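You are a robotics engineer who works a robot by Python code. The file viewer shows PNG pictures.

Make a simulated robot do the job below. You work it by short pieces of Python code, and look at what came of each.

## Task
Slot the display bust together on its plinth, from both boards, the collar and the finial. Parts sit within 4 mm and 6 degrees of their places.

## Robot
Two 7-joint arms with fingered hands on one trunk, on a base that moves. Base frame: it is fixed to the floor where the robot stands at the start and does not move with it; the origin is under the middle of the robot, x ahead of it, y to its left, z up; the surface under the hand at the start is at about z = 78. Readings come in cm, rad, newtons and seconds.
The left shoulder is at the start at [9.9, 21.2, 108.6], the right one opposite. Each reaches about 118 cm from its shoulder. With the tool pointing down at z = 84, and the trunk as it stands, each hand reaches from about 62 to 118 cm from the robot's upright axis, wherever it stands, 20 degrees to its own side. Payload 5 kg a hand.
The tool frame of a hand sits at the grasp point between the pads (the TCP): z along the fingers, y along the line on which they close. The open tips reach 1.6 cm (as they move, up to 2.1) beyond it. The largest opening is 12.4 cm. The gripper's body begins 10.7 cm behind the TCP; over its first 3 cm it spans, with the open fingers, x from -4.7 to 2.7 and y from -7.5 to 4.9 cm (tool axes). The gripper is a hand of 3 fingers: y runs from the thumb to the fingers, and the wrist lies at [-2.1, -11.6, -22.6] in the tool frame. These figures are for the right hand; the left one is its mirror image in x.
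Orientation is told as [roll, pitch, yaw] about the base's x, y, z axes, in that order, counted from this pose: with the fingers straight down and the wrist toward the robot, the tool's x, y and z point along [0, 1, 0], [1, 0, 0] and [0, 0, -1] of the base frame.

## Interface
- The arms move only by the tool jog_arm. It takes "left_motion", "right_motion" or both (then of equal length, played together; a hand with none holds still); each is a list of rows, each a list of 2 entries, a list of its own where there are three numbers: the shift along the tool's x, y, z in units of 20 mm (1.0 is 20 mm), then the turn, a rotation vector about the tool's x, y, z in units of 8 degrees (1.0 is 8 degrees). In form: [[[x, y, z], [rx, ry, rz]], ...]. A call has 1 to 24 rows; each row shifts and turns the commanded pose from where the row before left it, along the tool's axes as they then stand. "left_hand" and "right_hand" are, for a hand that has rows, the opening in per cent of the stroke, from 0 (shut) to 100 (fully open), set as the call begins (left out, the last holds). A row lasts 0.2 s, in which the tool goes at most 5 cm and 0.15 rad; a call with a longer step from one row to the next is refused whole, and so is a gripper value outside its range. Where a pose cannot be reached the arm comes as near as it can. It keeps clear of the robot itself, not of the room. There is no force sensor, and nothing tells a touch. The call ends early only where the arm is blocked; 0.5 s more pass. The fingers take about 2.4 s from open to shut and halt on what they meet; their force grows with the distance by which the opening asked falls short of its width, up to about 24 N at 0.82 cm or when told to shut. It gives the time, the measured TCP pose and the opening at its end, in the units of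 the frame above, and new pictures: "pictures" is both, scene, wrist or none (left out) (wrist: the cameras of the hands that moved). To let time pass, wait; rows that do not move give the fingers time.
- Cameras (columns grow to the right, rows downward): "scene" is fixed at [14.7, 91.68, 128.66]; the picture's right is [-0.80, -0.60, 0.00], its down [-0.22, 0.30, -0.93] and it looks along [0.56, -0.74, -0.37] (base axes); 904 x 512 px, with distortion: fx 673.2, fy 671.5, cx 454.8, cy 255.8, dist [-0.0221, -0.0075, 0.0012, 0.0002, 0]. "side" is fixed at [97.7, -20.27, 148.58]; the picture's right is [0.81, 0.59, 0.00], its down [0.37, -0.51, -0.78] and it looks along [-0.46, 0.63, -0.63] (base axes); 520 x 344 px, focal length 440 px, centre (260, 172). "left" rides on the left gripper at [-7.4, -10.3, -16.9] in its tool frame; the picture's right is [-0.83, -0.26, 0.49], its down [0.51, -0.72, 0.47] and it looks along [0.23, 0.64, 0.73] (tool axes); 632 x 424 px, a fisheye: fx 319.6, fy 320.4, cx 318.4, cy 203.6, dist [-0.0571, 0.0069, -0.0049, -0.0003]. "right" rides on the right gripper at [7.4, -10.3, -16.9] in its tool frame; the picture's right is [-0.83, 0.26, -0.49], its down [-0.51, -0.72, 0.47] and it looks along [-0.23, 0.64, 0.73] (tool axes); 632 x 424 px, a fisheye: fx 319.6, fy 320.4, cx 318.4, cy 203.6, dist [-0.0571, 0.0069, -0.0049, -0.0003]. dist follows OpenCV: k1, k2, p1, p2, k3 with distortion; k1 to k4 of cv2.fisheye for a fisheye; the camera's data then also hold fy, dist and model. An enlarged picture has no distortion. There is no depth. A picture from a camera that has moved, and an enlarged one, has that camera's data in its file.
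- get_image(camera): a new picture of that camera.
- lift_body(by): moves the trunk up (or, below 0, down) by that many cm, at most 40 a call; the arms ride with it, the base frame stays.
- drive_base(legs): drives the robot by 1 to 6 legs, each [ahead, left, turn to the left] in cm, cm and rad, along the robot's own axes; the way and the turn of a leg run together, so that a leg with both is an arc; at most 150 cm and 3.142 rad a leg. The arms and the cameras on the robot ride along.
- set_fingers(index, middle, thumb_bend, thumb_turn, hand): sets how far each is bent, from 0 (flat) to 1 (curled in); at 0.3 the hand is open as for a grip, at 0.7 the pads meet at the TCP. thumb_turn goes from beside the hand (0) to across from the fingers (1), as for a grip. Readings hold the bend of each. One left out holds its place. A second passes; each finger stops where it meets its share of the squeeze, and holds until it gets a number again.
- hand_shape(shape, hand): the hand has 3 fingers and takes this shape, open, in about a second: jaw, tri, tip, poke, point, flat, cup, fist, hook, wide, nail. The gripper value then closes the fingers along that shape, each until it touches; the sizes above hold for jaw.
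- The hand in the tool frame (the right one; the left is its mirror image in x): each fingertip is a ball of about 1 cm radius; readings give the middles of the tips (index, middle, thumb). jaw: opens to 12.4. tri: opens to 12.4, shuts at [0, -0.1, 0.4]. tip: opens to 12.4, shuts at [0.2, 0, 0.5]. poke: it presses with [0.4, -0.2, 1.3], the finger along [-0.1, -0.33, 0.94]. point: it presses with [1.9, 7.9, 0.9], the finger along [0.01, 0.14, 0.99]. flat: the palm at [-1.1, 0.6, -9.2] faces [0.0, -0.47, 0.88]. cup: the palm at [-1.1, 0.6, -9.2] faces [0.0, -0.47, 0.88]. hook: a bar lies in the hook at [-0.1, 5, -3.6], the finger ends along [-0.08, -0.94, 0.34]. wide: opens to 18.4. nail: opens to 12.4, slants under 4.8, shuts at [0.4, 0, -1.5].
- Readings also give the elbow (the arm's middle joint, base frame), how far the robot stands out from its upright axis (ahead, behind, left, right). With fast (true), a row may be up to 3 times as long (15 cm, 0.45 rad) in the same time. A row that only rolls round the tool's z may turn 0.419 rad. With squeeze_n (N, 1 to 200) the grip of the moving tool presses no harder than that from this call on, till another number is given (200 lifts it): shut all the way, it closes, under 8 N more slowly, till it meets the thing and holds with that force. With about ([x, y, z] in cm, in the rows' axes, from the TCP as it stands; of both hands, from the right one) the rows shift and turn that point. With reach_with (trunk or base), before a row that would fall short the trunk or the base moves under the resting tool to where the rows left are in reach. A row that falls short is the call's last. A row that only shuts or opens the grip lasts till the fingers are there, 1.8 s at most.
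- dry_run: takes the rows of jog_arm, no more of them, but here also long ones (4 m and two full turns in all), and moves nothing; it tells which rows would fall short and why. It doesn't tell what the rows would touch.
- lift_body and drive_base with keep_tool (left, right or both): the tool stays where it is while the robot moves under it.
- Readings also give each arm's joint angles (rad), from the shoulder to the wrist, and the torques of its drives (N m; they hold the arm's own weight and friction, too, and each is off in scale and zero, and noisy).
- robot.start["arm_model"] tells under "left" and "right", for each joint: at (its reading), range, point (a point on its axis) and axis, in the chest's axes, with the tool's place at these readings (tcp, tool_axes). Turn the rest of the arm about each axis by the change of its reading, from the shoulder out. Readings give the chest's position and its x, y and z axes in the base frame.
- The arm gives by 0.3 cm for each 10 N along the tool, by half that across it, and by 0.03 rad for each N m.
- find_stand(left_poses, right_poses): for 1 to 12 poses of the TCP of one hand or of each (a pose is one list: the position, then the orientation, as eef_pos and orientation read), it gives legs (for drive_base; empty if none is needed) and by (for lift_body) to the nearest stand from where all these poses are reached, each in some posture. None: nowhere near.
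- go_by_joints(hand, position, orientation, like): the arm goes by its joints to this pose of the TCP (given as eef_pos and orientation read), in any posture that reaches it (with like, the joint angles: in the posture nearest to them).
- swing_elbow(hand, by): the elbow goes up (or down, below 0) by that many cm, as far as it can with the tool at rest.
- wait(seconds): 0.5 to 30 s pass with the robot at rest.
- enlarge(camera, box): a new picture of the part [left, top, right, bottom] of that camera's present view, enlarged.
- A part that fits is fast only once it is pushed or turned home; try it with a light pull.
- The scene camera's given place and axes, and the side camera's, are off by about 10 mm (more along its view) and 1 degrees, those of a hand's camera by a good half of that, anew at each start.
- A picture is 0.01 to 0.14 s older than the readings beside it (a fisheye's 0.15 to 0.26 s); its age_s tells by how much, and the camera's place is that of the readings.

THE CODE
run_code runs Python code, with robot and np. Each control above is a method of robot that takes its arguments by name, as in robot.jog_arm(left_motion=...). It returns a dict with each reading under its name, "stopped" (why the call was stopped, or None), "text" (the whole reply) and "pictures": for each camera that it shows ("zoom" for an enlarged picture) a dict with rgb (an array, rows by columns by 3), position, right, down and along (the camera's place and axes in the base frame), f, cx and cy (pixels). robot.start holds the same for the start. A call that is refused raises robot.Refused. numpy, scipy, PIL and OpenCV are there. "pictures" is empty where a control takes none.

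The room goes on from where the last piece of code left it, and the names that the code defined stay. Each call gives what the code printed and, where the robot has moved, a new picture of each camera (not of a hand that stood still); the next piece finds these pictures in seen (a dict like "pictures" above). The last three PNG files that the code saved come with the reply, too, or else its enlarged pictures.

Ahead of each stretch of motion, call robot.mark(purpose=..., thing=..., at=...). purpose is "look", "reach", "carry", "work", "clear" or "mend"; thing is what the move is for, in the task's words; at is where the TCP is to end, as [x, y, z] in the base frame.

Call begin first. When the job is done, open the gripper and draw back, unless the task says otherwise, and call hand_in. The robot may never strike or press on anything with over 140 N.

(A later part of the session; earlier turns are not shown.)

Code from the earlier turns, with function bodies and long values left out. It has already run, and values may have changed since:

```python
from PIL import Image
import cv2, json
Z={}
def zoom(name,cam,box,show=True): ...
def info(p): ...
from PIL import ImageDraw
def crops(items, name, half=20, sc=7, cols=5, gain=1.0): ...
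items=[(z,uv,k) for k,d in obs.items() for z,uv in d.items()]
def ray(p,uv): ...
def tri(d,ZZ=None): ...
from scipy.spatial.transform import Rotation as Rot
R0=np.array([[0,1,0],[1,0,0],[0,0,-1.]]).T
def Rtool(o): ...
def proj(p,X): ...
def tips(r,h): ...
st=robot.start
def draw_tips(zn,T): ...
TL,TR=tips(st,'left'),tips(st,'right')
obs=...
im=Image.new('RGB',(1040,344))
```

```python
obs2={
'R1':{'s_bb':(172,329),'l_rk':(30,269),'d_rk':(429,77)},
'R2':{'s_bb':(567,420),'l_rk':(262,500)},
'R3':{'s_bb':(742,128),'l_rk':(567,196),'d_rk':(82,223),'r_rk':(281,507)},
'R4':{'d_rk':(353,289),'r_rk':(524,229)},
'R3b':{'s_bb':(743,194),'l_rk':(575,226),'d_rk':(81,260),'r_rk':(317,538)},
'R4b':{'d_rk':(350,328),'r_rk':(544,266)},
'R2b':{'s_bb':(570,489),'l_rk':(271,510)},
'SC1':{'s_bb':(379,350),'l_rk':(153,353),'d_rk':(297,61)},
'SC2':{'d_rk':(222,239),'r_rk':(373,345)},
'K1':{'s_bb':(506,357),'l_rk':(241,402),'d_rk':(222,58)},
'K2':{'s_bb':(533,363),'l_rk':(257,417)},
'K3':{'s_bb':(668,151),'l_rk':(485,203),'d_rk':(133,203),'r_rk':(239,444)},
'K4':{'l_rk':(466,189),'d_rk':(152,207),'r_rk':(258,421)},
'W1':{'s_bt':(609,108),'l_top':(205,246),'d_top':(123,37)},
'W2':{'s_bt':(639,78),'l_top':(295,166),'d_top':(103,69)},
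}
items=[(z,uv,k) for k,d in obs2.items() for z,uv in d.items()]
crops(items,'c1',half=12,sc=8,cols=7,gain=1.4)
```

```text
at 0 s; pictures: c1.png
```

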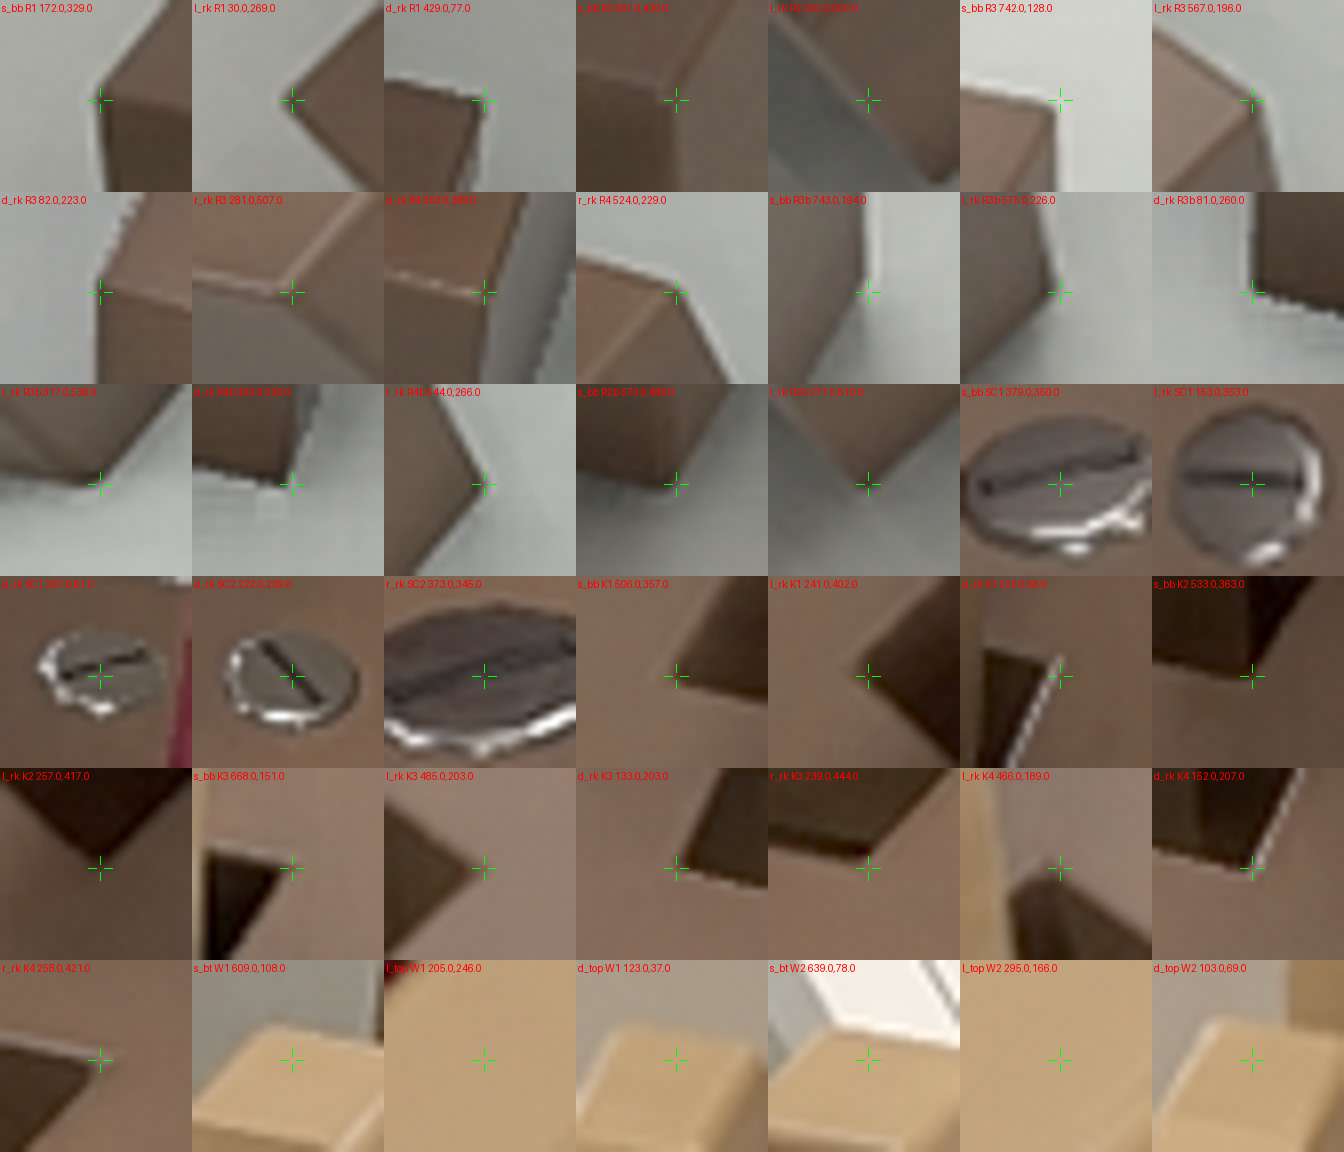

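```python
from scipy.optimize import least_squares
obs2={
'R1':{'s_bb':(171.5,328.5),'l_rk':(28.5,268.5),'d_rk':(429.3,77)},
'R3':{'s_bb':(741.7,128.5),'l_rk':(567.7,196.3),'d_rk':(81.7,222),'r_rk':(280,507.5)},
'R4':{'d_rk':(353,289),'r_rk':(524,228.3)},
'R3b':{'s_bb':(743,193),'l_rk':(574.5,226),'d_rk':(81,260),'r_rk':(316.5,538)},
'R4b':{'d_rk':(349.3,328),'r_rk':(544,266)},
'R2b':{'s_bb':(569.3,489.5),'l_rk':(270.7,510.3)},
'SC1':{'s_bb':(378.7,348.5),'l_rk':(152,352.5),'d_rk':(297.3,59.8)},
'SC2':{'d_rk':(222,238.5),'r_rk':(373,344.2)},
'K1':{'s_bb':(505.3,357.7),'l_rk':(239,401),'d_rk':(221.5,56.3)},
'K2':{'s_bb':(532.7,363.5),'l_rk':(257,416.5)},
'K3':{'s_bb':(667,151),'l_rk':(484,203.3),'d_rk':(133.2,203),'r_rk':(239,443.3)},
'K4':{'l_rk':(465.7,189),'d_rk':(152,207.5),'r_rk':(257.5,421.7)},
'W1':{'s_bt':(609.5,108),'l_top':(205,246),'d_top':(123.3,37)},
'W2':{'s_bt':(639,78),'l_top':(295,166),'d_top':(103.3,68.5)},
}
OBS={**obs,**obs2}
SIG={'W1':2.5,'W2':2.5}
camof=lambda zn:{'s':'scene','d':'side','l':'left','r':'right'}[zn[0]]
CAMS=['scene','side','left','right']
KNOWN=[ # zoom, uv, X, sigma cm
('s_tip',(254,300),TL[0],.15),('s_tip',(179,332),TL[1],.15),('s_tip',(737,426),TL[2],.2),
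('d_tipl',(612-520,180),TL[2],.2),('d_tipl',(891-520,277),TL[0],.2),('d_tipl',(928-520,262),TL[1],.25),
('d_tipr',(232,281),TR[1],.2),('d_tipr',(297,229),TR[0],.3),
('l_tip',(265,124),TL[0],.1),('l_tip',(314,91),TL[1],.1),('l_tip',(413,528),TL[2],.15),
('r_tip',(378,128),TR[0],.1),('r_tip',(327,95),TR[1],.1),('r_tip',(209,541),TR[2],.15)]
def corr(p,c,extra=None):
    M=np.stack([p['right'],p['down'],p['along']],1)
    U,_,Vt=np.linalg.svd(M);M=U@Vt
    M2=M@Rot.from_rotvec(c[3:]).as_matrix()
    q=dict(p);q['position']=p['position']+M@c[:3]
    if extra is not None:
        q['position']=q['position']+extra[:3];M2=Rot.from_rotvec(extra[3:]).as_matrix()@M2
    q['right'],q['down'],q['along']=M2.T
    return q
PRI={'scene':[.7,.7,1.2,.012,.012,.012],'side':[.7,.7,1.2,.012,.012,.012],'left':[.4,.4,.6,.007,.007,.007],'right':[.4,.4,.6,.007,.007,.007]}
LEVEL=[list(obs.keys()),['R1','R3','R4','K1','K2','K3','K4'],['R3b','R4b','R2b'],['W1','W2']]
def BA():
    names=list(OBS)
    X0=np.array([tri(OBS[k])[0] for k in names])
    def res(x):
        C={c:x[6*i:6*i+6] for i,c in enumerate(CAMS)}
        X=dict(zip(names,x[24:].reshape(-1,3)))
        zs={z for d in OBS.values() for z in d}|{k[0] for k in KNOWN}
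        P={z:corr(Z[z],C[camof(z)]) for z in zs}
        r=[]
        for k in names:
            for z,uv in OBS[k].items(): r+=list((proj(P[z],X[k])-uv)/SIG.get(k,0.8))
        for z,uv,Xk,s in KNOWN:
            p=P[z];dd=(Xk-p['position'])@p['along'];r+=list((proj(p,Xk)-uv)*dd/p['f']/s)
        for c in CAMS: r+=list(C[c]/PRI[c])
        for g in LEVEL:
            zz=np.array([X[k][2] for k in g]);r+=list((zz-zz.mean())/0.02)
        r.append((X['R3b'][2]-78)/0.5)
        return np.array(r)
    s=least_squares(res,np.r_[np.zeros(24),X0.ravel()],loss='soft_l1')
    cov=np.linalg.inv(s.jac.T@s.jac);sd=np.sqrt(np.diag(cov))
    C={c:s.x[6*i:6*i+6] for i,c in enumerate(CAMS)}
    X=dict(zip(names,s.x[24:].reshape(-1,3)))
    return C,X,s,sd
np.set_printoptions(precision=3,suppress=True,linewidth=150)
C,X,s,sd=BA()
print(s.cost,len(s.fun),np.sort(np.abs(s.fun))[-10:])
for i,c in enumerate(CAMS): print(c,C[c],sd[6*i:6*i+6])
for i,k in enumerate(X): print(k,X[k],sd[24+3*i:27+3*i])
```

```text
132.16548501818605 216 [ 1.667  1.947 10.744 11.446 13.611 14.613 17.635 18.727 19.109 20.052]
scene [-0.039 -0.191  0.038 -0.    -0.014  0.016] [0.212 0.154 0.285 0.002 0.003 0.002]
side [-0.329  0.06   0.802 -0.    -0.001 -0.009] [0.287 0.292 0.34  0.003 0.003 0.003]
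left [ 0.249 -0.304 -0.135 -0.002  0.004 -0.003] [0.122 0.138 0.139 0.003 0.003 0.003]
right [ 0.12   0.365  1.168 -0.006  0.001 -0.012] [0.146 0.176 0.168 0.004 0.004 0.003]
PA [84.897 43.163 81.134] [0.184 0.156 0.164]
PB [89.211 28.901 81.139] [0.212 0.153 0.167]
PC [78.851 25.745 81.135] [0.171 0.13  0.164]
L1 [80.889 38.899 81.129] [0.17  0.141 0.162]
L2 [80.208 38.687 81.14 ] [0.168 0.139 0.162]
L3 [83.501 30.198 81.132] [0.187 0.14  0.165]
L4 [82.836 30.009 81.138] [0.184 0.139 0.164]
S1 [85.132 35.83  81.139] [0.188 0.147 0.165]
S2 [85.346 35.136 81.132] [0.19  0.148 0.165]
S3 [78.396 33.768 81.132] [0.163 0.131 0.163]
S4 [78.617 33.098 81.131] [0.165 0.131 0.164]
R1 [63.979 50.652 80.344] [0.13  0.129 0.146]
R3 [57.35  35.107 80.347] [0.118 0.102 0.144]
R4 [67.757 38.309 80.353] [0.135 0.115 0.145]
R3b [57.342 35.11  78.202] [0.122 0.104 0.152]
R4b [67.761 38.328 78.203] [0.14  0.118 0.153]
R2b [53.566 47.436 78.211] [0.118 0.113 0.152]
SC1 [59.027 48.216 80.433] [0.12  0.117 0.147]
SC2 [62.311 37.529 80.448] [0.124 0.112 0.153]
K1 [56.281 46.546 80.352] [0.116 0.111 0.145]
K2 [55.582 46.301 80.347] [0.115 0.11  0.145]
K3 [58.389 37.161 80.346] [0.119 0.104 0.144]
K4 [59.08  37.379 80.356] [0.12  0.106 0.145]
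W1 [56.355 42.491 98.698] [0.097 0.101 0.094]
W2 [56.815 40.802 98.696] [0.098 0.101 0.094]
at 0 s; pictures: none, as the robot has not moved
```

```python
def report(th=1.2):
    for k in OBS:
        for z,uv in OBS[k].items():
            e=proj(corr(Z[z],C[camof(z)]),X[k])-uv
            if np.abs(e).max()>th: print(k,z,e)
    for z,uv,Xk,s_ in KNOWN: print(z,proj(corr(Z[z],C[camof(z)]),Xk)-uv)
report()
print(info(Z['r_rk']),info(Z['l_rk']),info(Z['d_rk']),info(Z['l_top']),info(Z['d_top']))
```

```text
K4 l_rk [-1.214  0.37 ]
s_tip [-3.138  1.036]
s_tip [1.628 1.008]
s_tip [11.954 -3.387]
d_tipl [ 0.182 -0.297]
d_tipl [1.939 0.709]
d_tipl [-1.948 -3.354]
d_tipr [1.608 0.09 ]
d_tipr [-10.088  -4.141]
l_tip [ 51.195 -30.663]
l_tip [-49.006  38.239]
l_tip [ 2.965 -1.248]
r_tip [-55.033 -29.488]
r_tip [46.824 36.14 ]
r_tip [ 1.224 -0.799]
{'position': array([ 49.82,   9.63, 124.34]), 'right': array([ 0.261, -0.829,  0.494]), 'down': array([-0.722, -0.508, -0.47 ]), 'along': array([ 0.641, -0.234, -0.731]), 'f': 1055.6, 'cx': 1733.6, 'cy': 460.9, 'age_s': 0.199, 'rgb': (632, 632, 3)} {'position': array([ 35.9 ,  44.41, 128.83]), 'right': array([-0.261, -0.831, -0.492]), 'down': array([-0.722,  0.506, -0.473]), 'along': array([ 0.641,  0.232, -0.731]), 'f': 1573.5, 'cx': -282.1, 'cy': 96.1, 'age_s': 0.176, 'rgb': (632, 632, 3)} {'position': array([ 97.7 , -20.27, 148.58]), 'right': array([0.811, 0.586, 0.   ]), 'down': array([ 0.368, -0.509, -0.778]), 'along': array([-0.456,  0.631, -0.628]), 'f': 2441.6, 'cx': 79.7, 'cy': -33.3, 'age_s': 0.021, 'rgb': (344, 520, 3)} {'position': array([ 35.9 ,  44.41, 128.83]), 'right': array([-0.261, -0.831, -0.492]), 'down': array([-0.722,  0.506, -0.473]), 'along': array([ 0.641,  0.232, -0.731]), 'f': 2357.6, 'cx': -518.9, 'cy': 328.5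, 'age_s': 0.176, 'rgb': (632, 632, 3)} {'position': array([ 97.7 , -20.27, 148.58]), 'right': array([0.811, 0.586, 0.   ]), 'down': array([ 0.368, -0.509, -0.778]), 'along': array([-0.456,  0.631, -0.628]), 'f': 3027.5, 'cx': -4.9, 'cy': 323.4, 'age_s': 0.021, 'rgb': (344, 520, 3)}
at 0 s; pictures: none, as the robot has not moved
```

```python
KNOWN[8]=('l_tip',(265,124),TL[1],.1);KNOWN[9]=('l_tip',(314,91),TL[0],.1)
KNOWN[11]=('r_tip',(378,128),TR[1],.1);KNOWN[12]=('r_tip',(327,95),TR[0],.1)
C,X,s,sd=BA()
print(s.cost,len(s.fun))
for i,c in enumerate(CAMS): print(c,C[c],sd[6*i:6*i+6])
for i,k in enumerate(X): print(k,X[k],sd[24+3*i:27+3*i])
report()
def cam(zn): return corr(Z[zn],C[camof(zn)])
def onplane(zn,uv,P0,n):
    o,r=ray(cam(zn),uv);return o+r*((P0-o)@n)/(r@n)
def ortho(zn,O,ex,ey,xr,yr,ppc=30,gain=1.0,p=None):
    p=p or cam(zn)
    xs=np.arange(xr[0],xr[1],1/ppc);ys=np.arange(yr[1],yr[0],-1/ppc)
    G=O+xs[None,:,None]*ex+ys[:,None,None]*ey
    uv=proj(p,G).astype(np.float32)
    a=cv2.remap(p['rgb'],uv[...,0],uv[...,1],cv2.INTER_CUBIC)
    if gain!=1: a=np.clip(255*(a/255.)**(1/gain),0,255).astype(np.uint8)
    im=Image.fromarray(a);d=ImageDraw.Draw(im,'RGBA')
    for x in range(int(np.ceil(xr[0])),int(xr[1])+1):
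        d.line([(x-xr[0])*ppc,0,(x-xr[0])*ppc,im.size[1]],fill=(0,255,255,150 if x==0 else 60));d.text(((x-xr[0])*ppc+2,0),str(x),fill=(255,255,0))
    for y in range(int(np.ceil(yr[0])),int(yr[1])+1):
        d.line([0,(yr[1]-y)*ppc,im.size[0],(yr[1]-y)*ppc],fill=(0,255,255,150 if y==0 else 60));d.text((0,(yr[1]-y)*ppc),str(y),fill=(255,255,0))
    return im
def hcat(ims,name):
    W=sum(i.size[0] for i in ims);H=max(i.size[1] for i in ims);im=Image.new('RGB',(W,H));x=0
    for i in ims: im.paste(i,(x,0));x+=i.size[0]
    im.save(name+'.png');return im
ez=np.array([0,0,1.])
v=X['R4']-X['R3'];print('rack yaw',np.degrees(np.arctan2(v[1],v[0])))
v=(X['K1']+X['K2']-X['K3']-X['K4'])/2;ryaw=np.arctan2(v[1],v[0])-np.pi/2;print('rack slot yaw',np.degrees(ryaw),np.linalg.norm(v))
v=(X['L1']+X['L2']-X['L3']-X['L4'])/2;pyaw=np.arctan2(v[1],v[0])-np.pi/2;print('long',np.degrees(pyaw),np.linalg.norm(v),(X['L1']+X['L2']+X['L3']+X['L4'])/4, np.linalg.norm(X['L1']-X['L2']),np.linalg.norm(X['L3']-X['L4']))
v=(X['S1']+X['S2']-X['S3']-X['S4'])/2;print('short',np.degrees(np.arctan2(v[1],v[0])),np.linalg.norm(v),(X['S1']+X['S2']+X['S3']+X['S4'])/4,np.linalg.norm(X['S1']-X['S2']),np.linalg.norm(X['S3']-X['S4']))
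rx=np.array([np.cos(ryaw),np.sin(ryaw),0]);ry=np.cross(ez,rx)
KC=(X['K1']+X['K2']+X['K3']+X['K4'])/4;WT=(X['W1']+X['W2'])/2
print(KC,WT,(WT-KC)@rx,(WT-KC)@ry)
O=KC.copy();O[2]=X['R3'][2]
hcat([ortho('l_bd',O-0.3*rx,-ry,ez,(-7,7),(-3,20),36),ortho('s0',O-0.3*rx,-ry,ez,(-7,7),(-3,20),36)],'a')
O2=O+6.5*rx
hcat([ortho('l_bd',O2-0.3*rx,-ry,ez,(-9,9),(-3,20),36,1.6),ortho('s0',O2-0.3*rx,-ry,ez,(-9,9),(-3,20),36,1.6)],'b')
```

```text
15.747312805931399 216
scene [-0.021 -0.182 -0.024 -0.001 -0.014  0.016] [0.2   0.152 0.259 0.002 0.003 0.002]
side [-0.343  0.078  0.921  0.    -0.001 -0.008] [0.286 0.29  0.306 0.003 0.003 0.003]
left [ 0.274 -0.229 -0.12  -0.003  0.003 -0.002] [0.098 0.105 0.134 0.003 0.003 0.002]
right [ 0.028  0.477  1.214 -0.005  0.    -0.011] [0.121 0.11  0.154 0.004 0.004 0.002]
PA [84.802 43.225 81.077] [0.167 0.124 0.154]
PB [89.107 28.97  81.08 ] [0.192 0.112 0.157]
PC [78.755 25.813 81.077] [0.157 0.089 0.154]
L1 [80.795 38.96  81.071] [0.155 0.107 0.152]
L2 [80.114 38.748 81.083] [0.153 0.105 0.152]
L3 [83.402 30.264 81.073] [0.169 0.101 0.155]
L4 [82.738 30.074 81.079] [0.167 0.099 0.154]
S1 [85.035 35.894 81.08 ] [0.171 0.111 0.155]
S2 [85.248 35.2   81.074] [0.172 0.111 0.155]
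S3 [78.302 33.831 81.074] [0.149 0.094 0.153]
S4 [78.523 33.161 81.072] [0.15  0.094 0.153]
R1 [63.894 50.704 80.295] [0.12  0.101 0.137]
R3 [57.268 35.16  80.299] [0.111 0.073 0.135]
R4 [67.67  38.366 80.303] [0.125 0.084 0.136]
R3b [57.258 35.165 78.154] [0.116 0.075 0.143]
R4b [67.673 38.387 78.154] [0.131 0.088 0.144]
R2b [53.484 47.485 78.163] [0.111 0.087 0.143]
SC1 [58.943 48.266 80.387] [0.112 0.089 0.138]
SC2 [62.226 37.585 80.396] [0.116 0.083 0.144]
K1 [56.199 46.596 80.305] [0.109 0.084 0.136]
K2 [55.501 46.35  80.299] [0.108 0.083 0.136]
K3 [58.306 37.214 80.297] [0.112 0.074 0.136]
K4 [58.997 37.432 80.307] [0.113 0.076 0.136]
W1 [56.279 42.535 98.651] [0.087 0.068 0.087]
W2 [56.738 40.846 98.649] [0.088 0.069 0.087]
s_tip [-3.965 -1.232]
s_tip [ 0.85  -1.318]
s_tip [10.411 -5.667]
d_tipl [ 0.781 -0.637]
d_tipl [2.917 0.325]
d_tipl [-0.942 -3.741]
d_tipr [1.553 1.037]
d_tipr [-10.015  -3.333]
l_tip [-0.519  2.844]
l_tip [ 1.683 -0.136]
l_tip [ 2.233 -4.621]
r_tip [-0.769  0.504]
r_tip [-0.676  0.761]
r_tip [ 6.176 -3.852]
rack yaw 17.128825631216824
rack slot yaw 17.024880352337924 9.569126586096376
long 16.75983901966004 9.070423760875569 [81.762 34.511 81.077] 0.7138729171557309 0.6907205448653536
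short 16.954503205336117 7.034156674988125 [81.777 34.521 81.075] 0.7261698792987853 0.7052166257343961
[57.251 41.898 80.302] [56.509 41.69  98.65 ] -0.7704001234197441 0.018828703335547987
at 0 s; pictures: a.png, b.png
```

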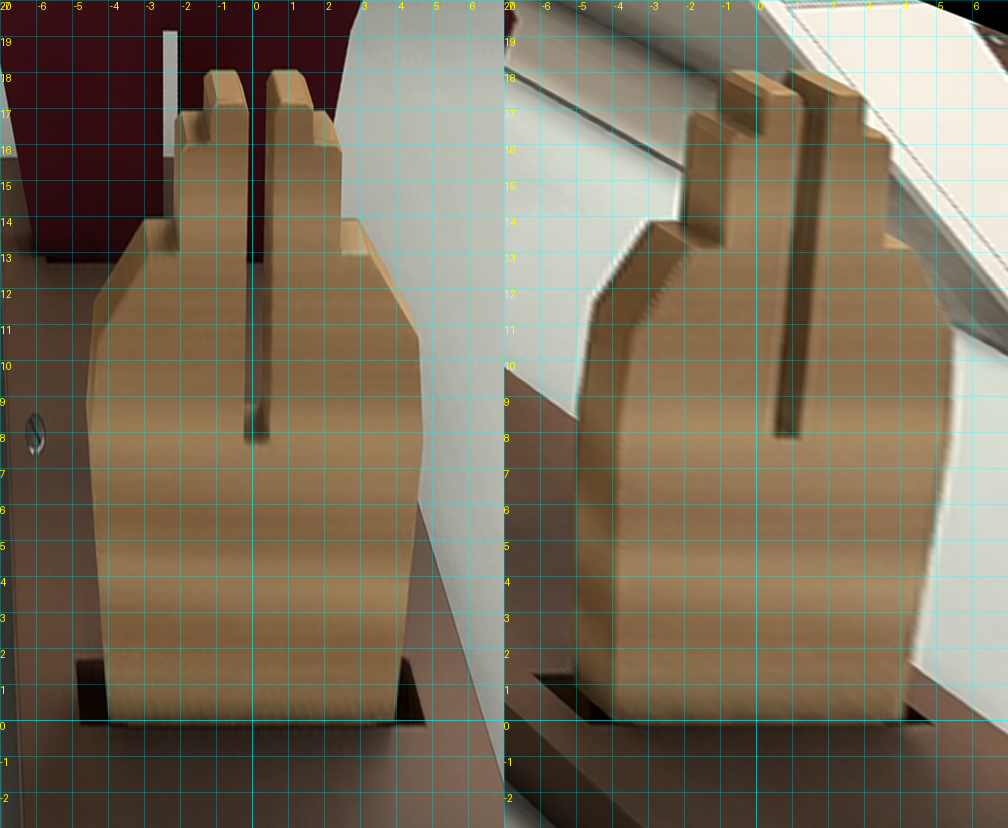

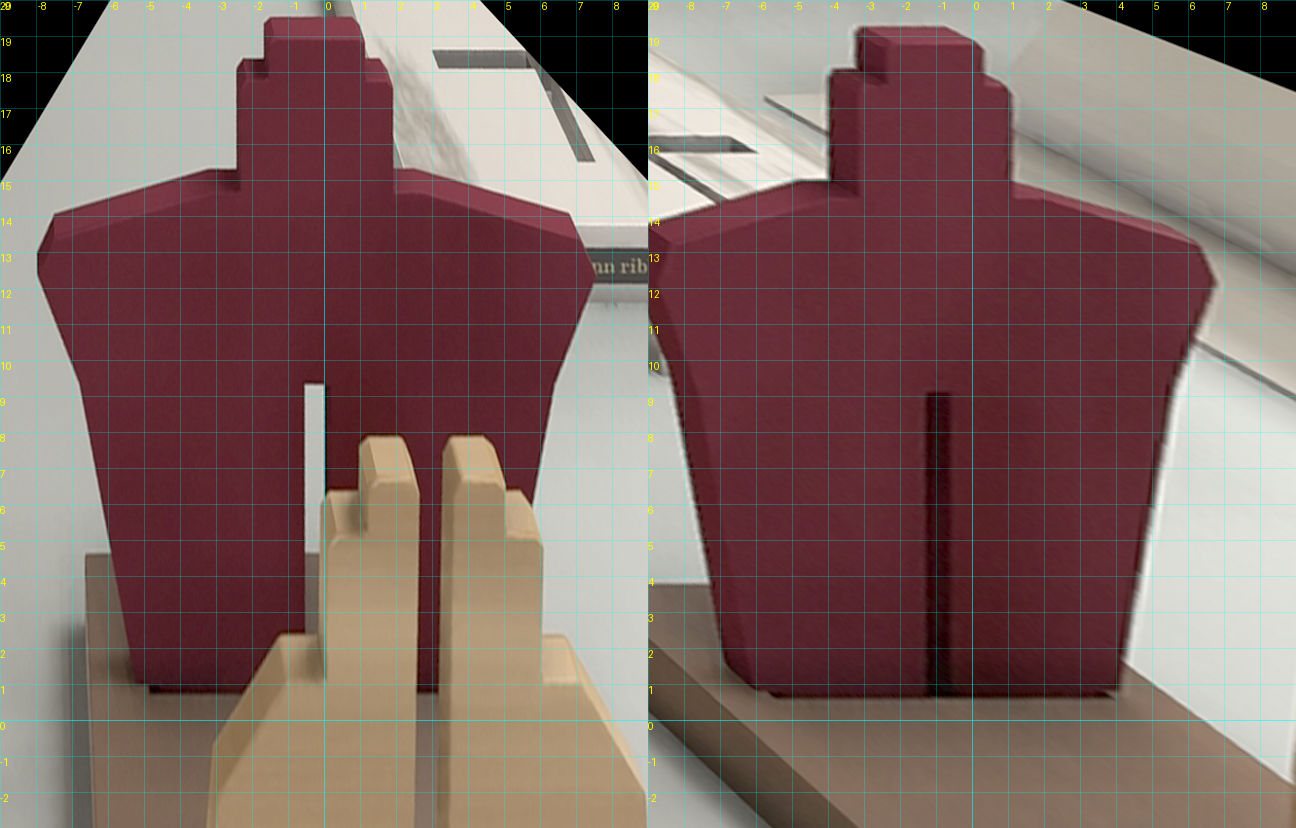

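```python
ZC={k:cam(k) for k in Z}
RT,e=tri({'s_bt':(322,53),'l_bd':(135,109),'d_top':(372,111)},ZC);print(RT,e,(RT-O)@rx,(RT-O)@ry)
upw=(WT-O)/np.linalg.norm(WT-O)
O2=O+7.0*rx
upr=(RT-O2)/np.linalg.norm(RT-O2);print(upw,upr)
hcat([ortho('l_bd',O-0.3*rx,-ry,upw,(-6,6),(-1,20),42),ortho('s0',O-0.3*rx,-ry,upw,(-6,6),(-1,20),42)],'a')
hcat([ortho('l_bd',O2-0.3*rx,-ry,upr,(-9,9),(-1,20),36,1.6),ortho('s0',O2-0.3*rx,-ry,upr,(-9,9),(-1,20),36,1.6)],'b')
CT,e=tri({'s_cf':(670.5,309.5),'l_cf':(378,459),'d_cf':(154,69)},ZC);print('collar top',CT,e)
FT,e=tri({'s_cf':(231.5,55),'l_cf':(136,150),'d_cf':(349,224)},ZC);print('finial top',FT,e)
ex=np.array([1.,0,0]);ey=np.array([0,1.,0])
hcat([ortho(z,CT,-ey,ex,(-4,4),(-4,4),40) for z in ['s_cf','l_cf','r_cf','d_cf']],'c')
```

```text
[64.033 43.848 98.534] [0.0, 0.04, 0.04] 7.056033320031158 -0.12145231688351882
[-0.04  -0.011  0.999] [ 0.005 -0.005  1.   ]
collar top [46.924 23.213 80.812] [0.06, 0.1, 0.08]
finial top [62.819 20.463 82.135] [0.15, 0.15, 0.08]
at 0 s; pictures: a.png, b.png, c.png
```

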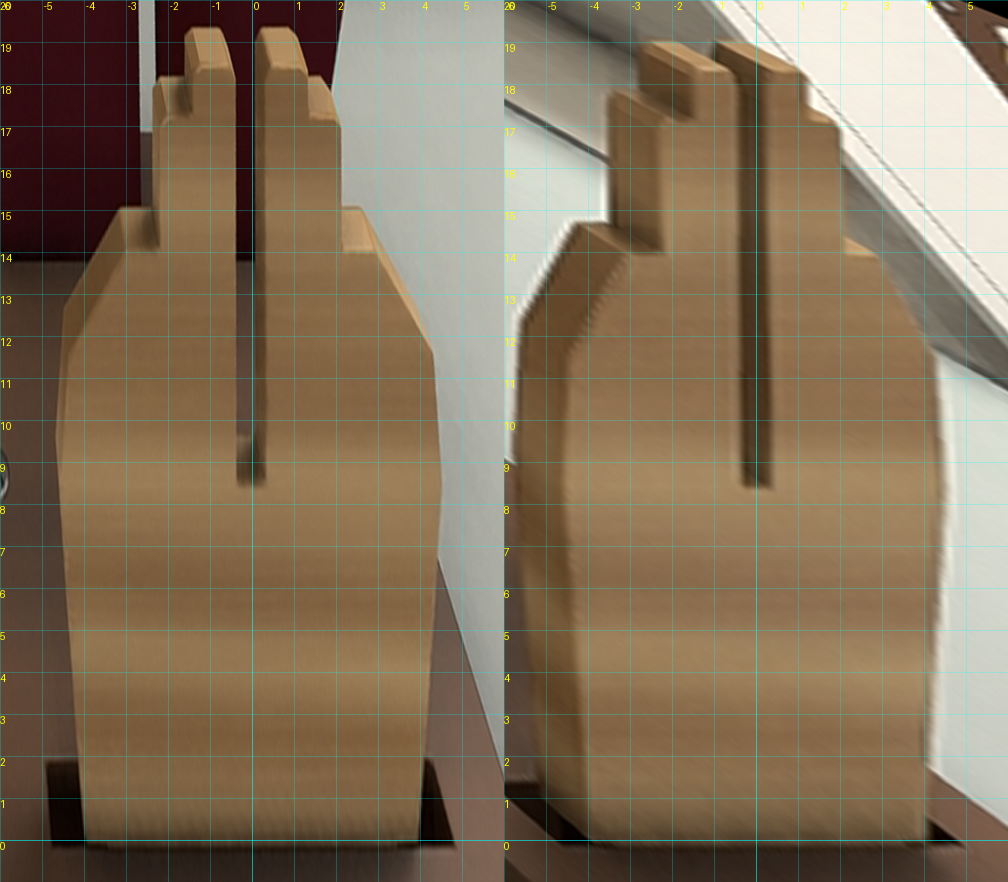

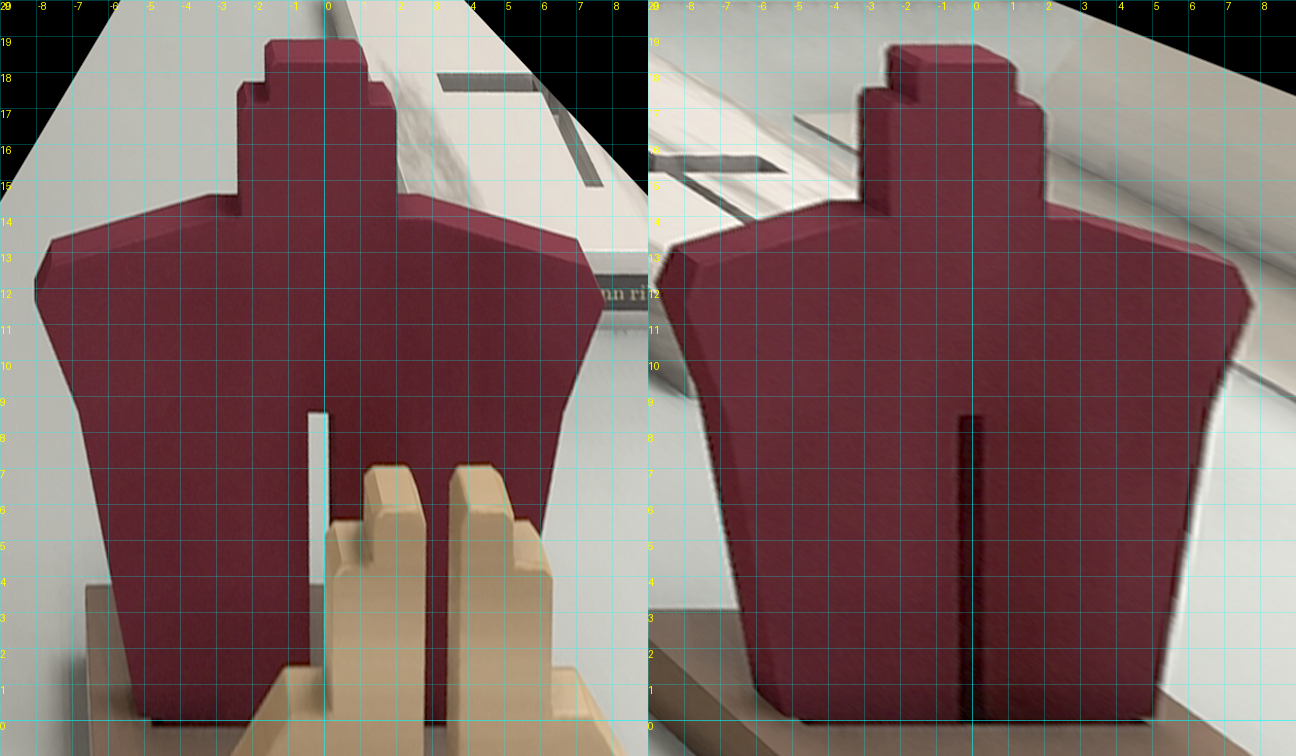

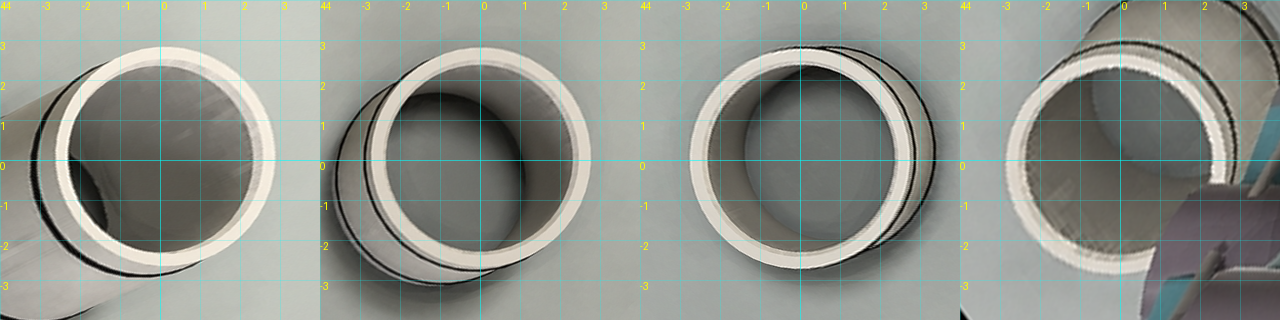

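```python
from scipy.spatial.transform import Slerp
from scipy.interpolate import CubicSpline, PchipInterpolator
last=robot.start
CMD={h:(np.array(st[h+'_eef_pos'],float),Rtool(st[h+'_orientation'])) for h in ['left','right']}
def Ryaw(a): return Rot.from_euler('z',a).as_matrix()@R0
def ori(R): return Rot.from_matrix(R@R0.T).as_euler('xyz')
def torows(p,R,poses):
    rows=[]
    for q,Q in poses:
        rows.append([list(map(float,R.T@(q-p)/2.0)),list(map(float,Rot.from_matrix(R.T@Q).as_rotvec()/np.radians(8)))])
        p,R=q,Q
    return rows
def path(p,R,way,n,rot_span=(0,1),Rend=None,ease=True,rad=4.0):
    # polyline with rounded corners, eased; rotation blended over rot_span of the length
    pts=[np.array(p,float)]+[np.array(w,float) for w in way]
    dense=[pts[0]]
    for i in range(1,len(pts)-1):
        a,b,c=pts[i-1],pts[i],pts[i+1]
        r1=min(rad,np.linalg.norm(b-a)*(0.5 if i>1 else 0.9));r2=min(rad,np.linalg.norm(c-b)*(0.5 if i<len(pts)-2 else 0.9))
        A=b+(a-b)/np.linalg.norm(a-b)*r1;B=b+(c-b)/np.linalg.norm(c-b)*r2
        dense+=[(1-t)**2*A+2*t*(1-t)*b+t*t*B for t in np.linspace(0,1,12)]
    dense.append(pts[-1]);dense=np.array(dense)
    L=np.r_[0,np.cumsum(np.linalg.norm(np.diff(dense,axis=0),axis=1)+1e-9)];L/=L[-1]
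    t=np.arange(1,n+1)/n
    u=(0.3*t+0.7*(3*t**2-2*t**3)) if ease else t
    P=np.stack([np.interp(u,L,dense[:,i]) for i in range(3)],1)
    Rend=R if Rend is None else Rend
    rv=Rot.from_matrix(R.T@Rend).as_rotvec()
    w=np.clip((u-rot_span[0])/(rot_span[1]-rot_span[0]),0,1)
    return [(P[i],R@Rot.from_rotvec(rv*w[i]).as_matrix()) for i in range(n)]
def show(r,h):
    print('t',r['time_s'],'stopped',r['stopped'],h,'pos',r[h+'_eef_pos'],'ori',r[h+'_orientation'],'gap',r[h+'_finger_gap'],'tips',r[h+'_fingertips'])
    p,R=CMD[h];print('  cmd',p,ori(R),'err',np.array(r[h+'_eef_pos'])-p,'rot',Rot.from_matrix(Rtool(r[h+'_orientation'])@R.T).as_rotvec(),'chest',r['chest position'])
    print('  joints',r[h+'_joint angles'],'torq',r[h+'_joint torques'],'elbow',r[h+'_elbow'])
def go(h,poses,hand=None,**kw):
    global last
    rows=torows(*CMD[h],poses)
    a={h+'_motion':rows}
    if hand is not None: a[h+'_hand']=hand
    r=robot.jog_arm(**a,**kw);last=r
    CMD[h]=(poses[-1][0].copy(),poses[-1][1].copy())
    show(r,h);return r
def dry(h,poses,frm=None):
    rows=torows(*(frm or CMD[h]),poses)
    print(robot.dry_run(**{h+'_motion':rows})['text'][:900])
def maxstep(h,poses):
    rows=np.array(torows(*CMD[h],poses));return np.linalg.norm(rows[:,0],axis=1).max()*2,np.linalg.norm(rows[:,1],axis=1).max()*np.radians(8)
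PC0=(sum(X[k] for k in ['L1','L2','L3','L4','S1','S2','S3','S4']))/8
pyaw=np.radians(16.85)
px=np.array([np.cos(pyaw),np.sin(pyaw),0]);py=np.cross(ez,px)
Rg=Rot.from_rotvec(np.cross(ez,upw)).as_matrix()@Ryaw(ryaw)
Gw=O+upw*15.25
Rw=Ryaw(pyaw-np.pi/2);Rr=Ryaw(pyaw)
seq=[(Gw+ez*8,Rg),(Gw,Rg),(Gw+ez*6,Rg),(PC0+ez*21,Rw),(PC0+ez*15,Rw),(PC0+ez*24,Rw),(O2+ry*3.8+ez*23,Ryaw(ryaw)),(O2+ry*3.8+ez*12,Ryaw(ryaw)),(O2+ry*3.8+ez*34,Ryaw(ryaw)),(PC0+py*3.8+ez*34,Rr),(PC0+py*3.8+ez*12,Rr),(PC0+py*3.8+ez*23,Rr),(CT+ez*10,Rr),(CT-ez*0.6,Rr),(CT+ez*10,Rr),(PC0+ez*22,Rr),(FT+ez*8,Rr),(FT-ez*1,Rr)]
dry('left',seq)
dry('right',[(CT+ez*10,Ryaw(0.3)),(CT-ez*0.6,Ryaw(0.3)),(CT+ez*25,Ryaw(0.3)),(PC0+ez*23,Ryaw(0.3)),(PC0+ez*16,Ryaw(0.3)),(FT+ez*20,Ryaw(0.3)),(FT-ez*1,Ryaw(0.3))])
print(PC0,Gw)
# card
p=robot.start['pictures']
zoom('d_card','side',[320,225,410,344],False);zoom('r_card','right',[165,5,290,225],False)
hcat([Image.fromarray(Z['d_card']['rgb']),Image.fromarray(Z['r_card']['rgb'])],'a')
```

```text
left hand would fall short: row 13, 14, 15, 16 (row 13: joint 4 at its end (1 is at the shoulder); short by 10.2 cm and 0.0 rad; another posture of the arm reaches the last pose; with reach_with the robot looks for a place from which the rows are in reach)
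left fingertips at the last pose, as now bent (base frame): [[69.9, 21.7, 80.8], [69.2, 24.1, 80.7], [56.0, 18.4, 81.0]]
every row is in reach
right fingertips at the last pose, as now bent (base frame): [[69.4, 23.5, 80.8], [70.3, 21.1, 80.7], [56.0, 18.4, 81.0]]
[81.77  34.516 81.076] [56.635 41.726 95.535]
at 0 s; pictures: scene, side, a.png
```

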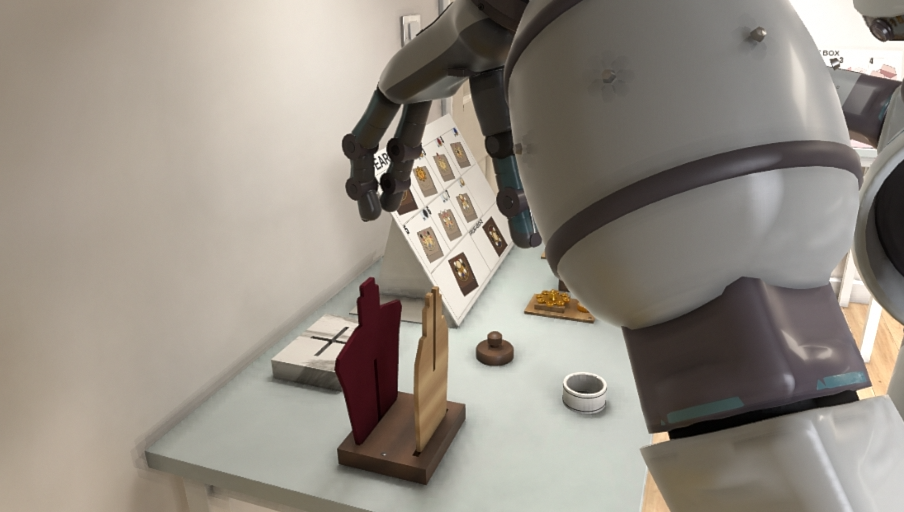

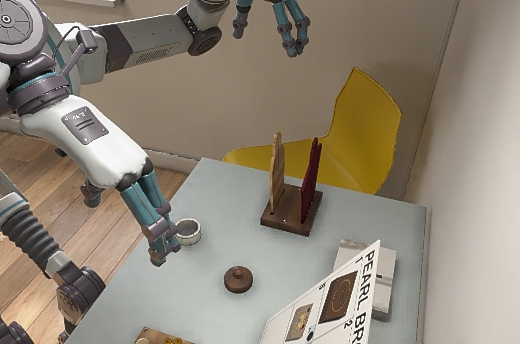

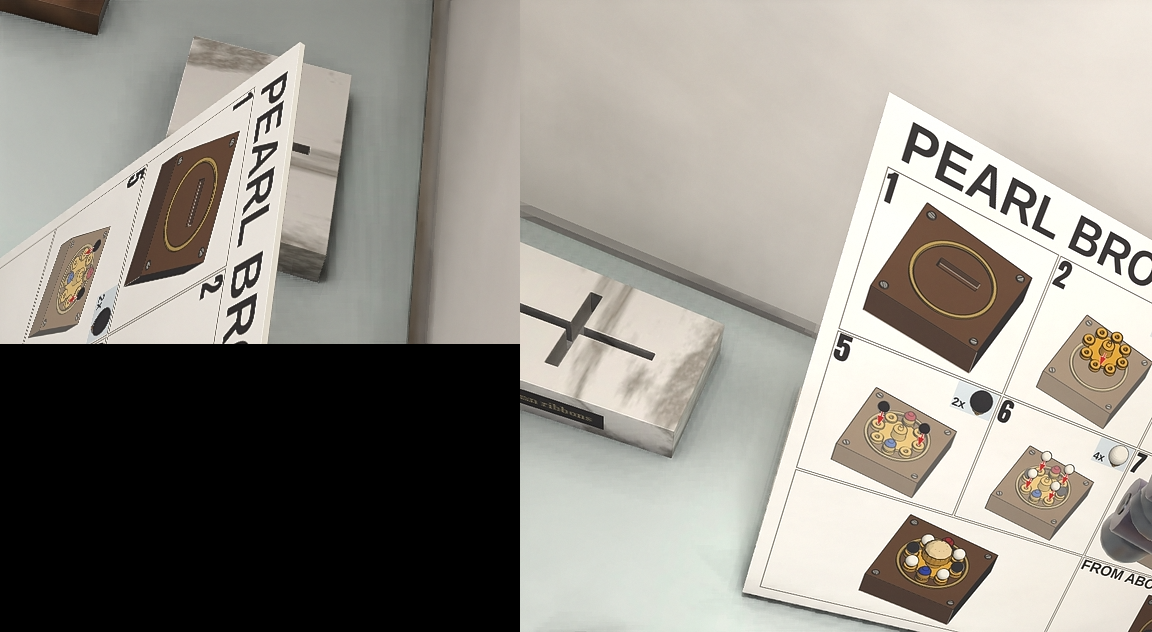

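```python
print('card top corner',tri({'d_card':(302,43),'r_card':(370,93)},{k:cam(k) for k in Z}))
poses=path(*CMD['left'],[Gw+upw*11,Gw],17,rot_span=(0,0.6),Rend=Rg,rad=5)
print(maxstep('left',poses))
robot.mark(purpose='reach',thing='wooden board',at=list(map(float,Gw)))
r=go('left',poses,hand=32)
```

```text
card top corner (array([ 86.544,  21.535, 104.412]), [0.06, 0.06])
(np.float64(1.9720546236238807), np.float64(0.039809935653957296))
t 3.8 stopped None left pos [56.74, 41.75, 95.49] ori [0.001, -0.042, 0.294] gap 3.93 tips [[-0.72, 2.89, 0.52], [1.51, 2.97, 0.52], [-0.01, -3.18, 0.36]]
  cmd [56.635 41.726 95.535] [-0.001 -0.042  0.297] err [ 0.105  0.024 -0.045] rot [ 0.002  0.001 -0.003] chest [8.42, 0.06, 109.88]
  joints [0.208, 1.513, 0.7, 2.402, 1.133, -1.47, 1.073] torq [12.09, 29.01, 13.84, 0.36, -1.54, 1.03, 0.14] elbow [12.21, 69.16, 106.89]
at 4 s; pictures: scene, left, side
```

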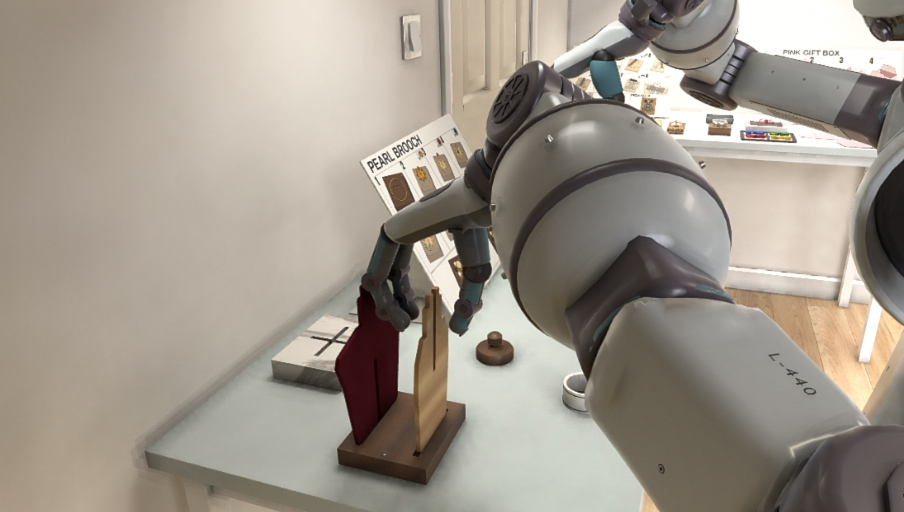

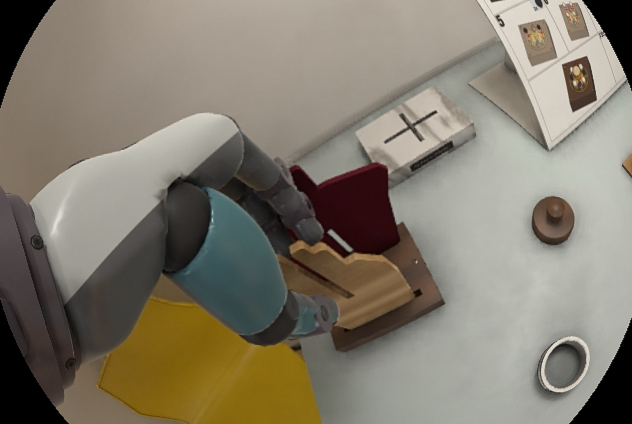

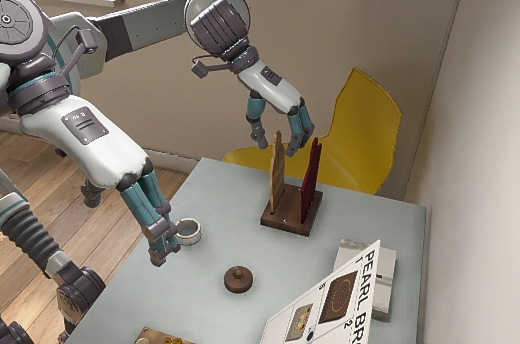

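```python
RD={'0':st,'1':last}
def overlay(zn,pts=None,T=None,lines=None,gain=1.0):
    p=cam(zn);a=p['rgb']
    if gain!=1: a=np.clip(255*(a/255.)**(1/gain),0,255).astype(np.uint8)
    im=Image.fromarray(a);d=ImageDraw.Draw(im)
    if T is not None:
        for t in T:
            u,v=proj(p,t);r=p['f']*1.0/((t-p['position'])@p['along']);d.ellipse([u-r,v-r,u+r,v+r],outline=(0,255,0))
    if pts is not None:
        for q in pts:
            u,v=proj(p,q);d.ellipse([u-2,v-2,u+2,v+2],outline=(255,0,255))
    if lines is not None:
        for L in lines:
            d.line([tuple(x) for x in proj(p,np.array(L))],fill=(0,255,255))
    return im
zoom('l1_pl','left',[350,80,480,190],False);zoom('l1_rk','left',[270,210,450,360],False)
zoom('s1_g','scene',[355,255,495,345],False);zoom('d1_g','side',[235,105,325,170],False)
T=tips(last,'left')
hcat([overlay('l1_pl',X.values()),overlay('l1_rk',X.values(),T)],'a')
hcat([overlay('s1_g',None,T,gain=1.4),overlay('d1_g',None,T,gain=1.4)],'b')
```

```text
at 4 s; pictures: a.png, b.png
```

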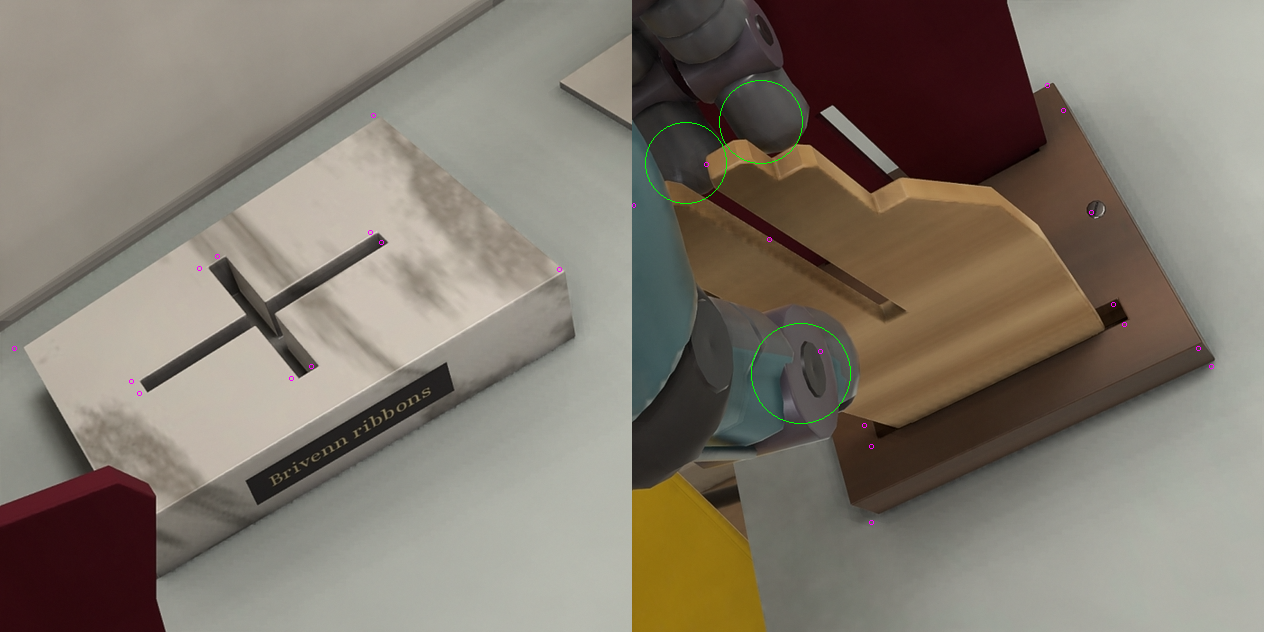

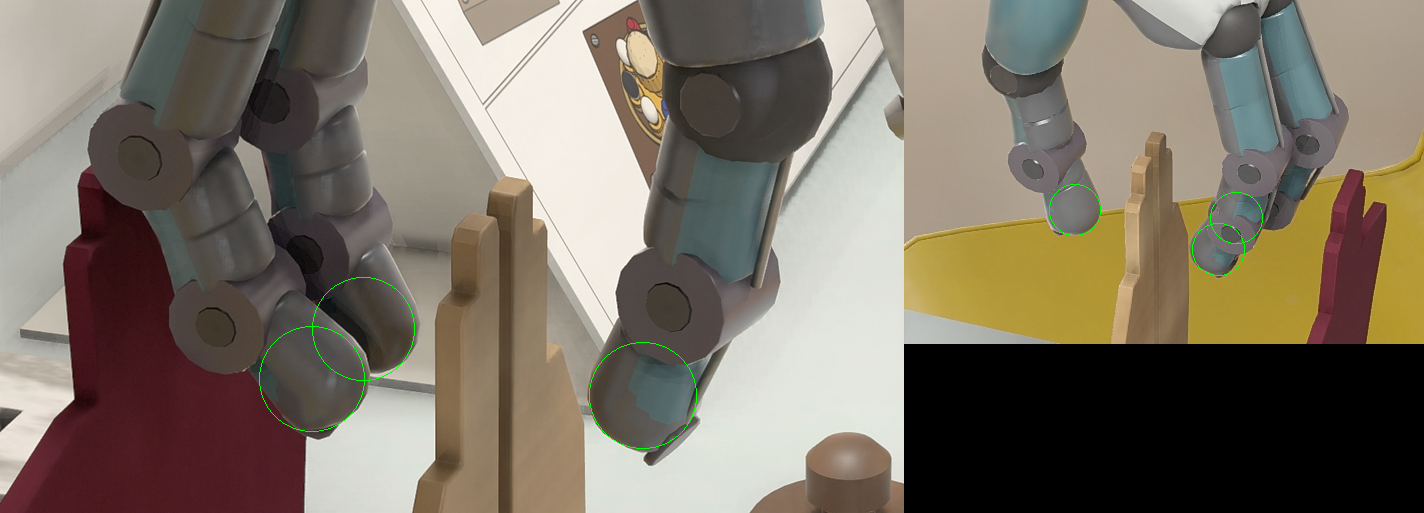

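```python
robot.mark(purpose='reach',thing='wooden board',at=list(map(float,Gw)))
r=go('left',[CMD['left']],hand=0)
RD['2']=last
zoom('l2_rk','left',[270,210,450,360],False)
zoom('s2_g','scene',[355,255,495,345],False);zoom('d2_g','side',[235,105,325,170],False)
T=tips(last,'left')
hcat([overlay('l2_rk',X.values(),T)],'a')
hcat([overlay('s2_g',None,T,gain=1.4),overlay('d2_g',None,T,gain=1.4)],'b')
```

```text
t 5.7 stopped None left pos [56.74, 41.76, 95.53] ori [0.0, -0.043, 0.296] gap 0.01 tips [[-0.89, 0.52, 0.51], [1.45, 0.54, 0.4], [-0.1, -1.02, 0.22]]
  cmd [56.635 41.726 95.535] [-0.001 -0.042  0.297] err [ 0.105  0.034 -0.005] rot [ 0.001 -0.001 -0.001] chest [8.41, 0.06, 109.88]
  joints [0.209, 1.513, 0.702, 2.402, 1.133, -1.47, 1.075] torq [11.42, 28.8, 13.18, 0.36, -1.38, 0.86, 0.11] elbow [12.21, 69.16, 106.89]
at 6 s; pictures: scene, left, side, a.png, b.png
```

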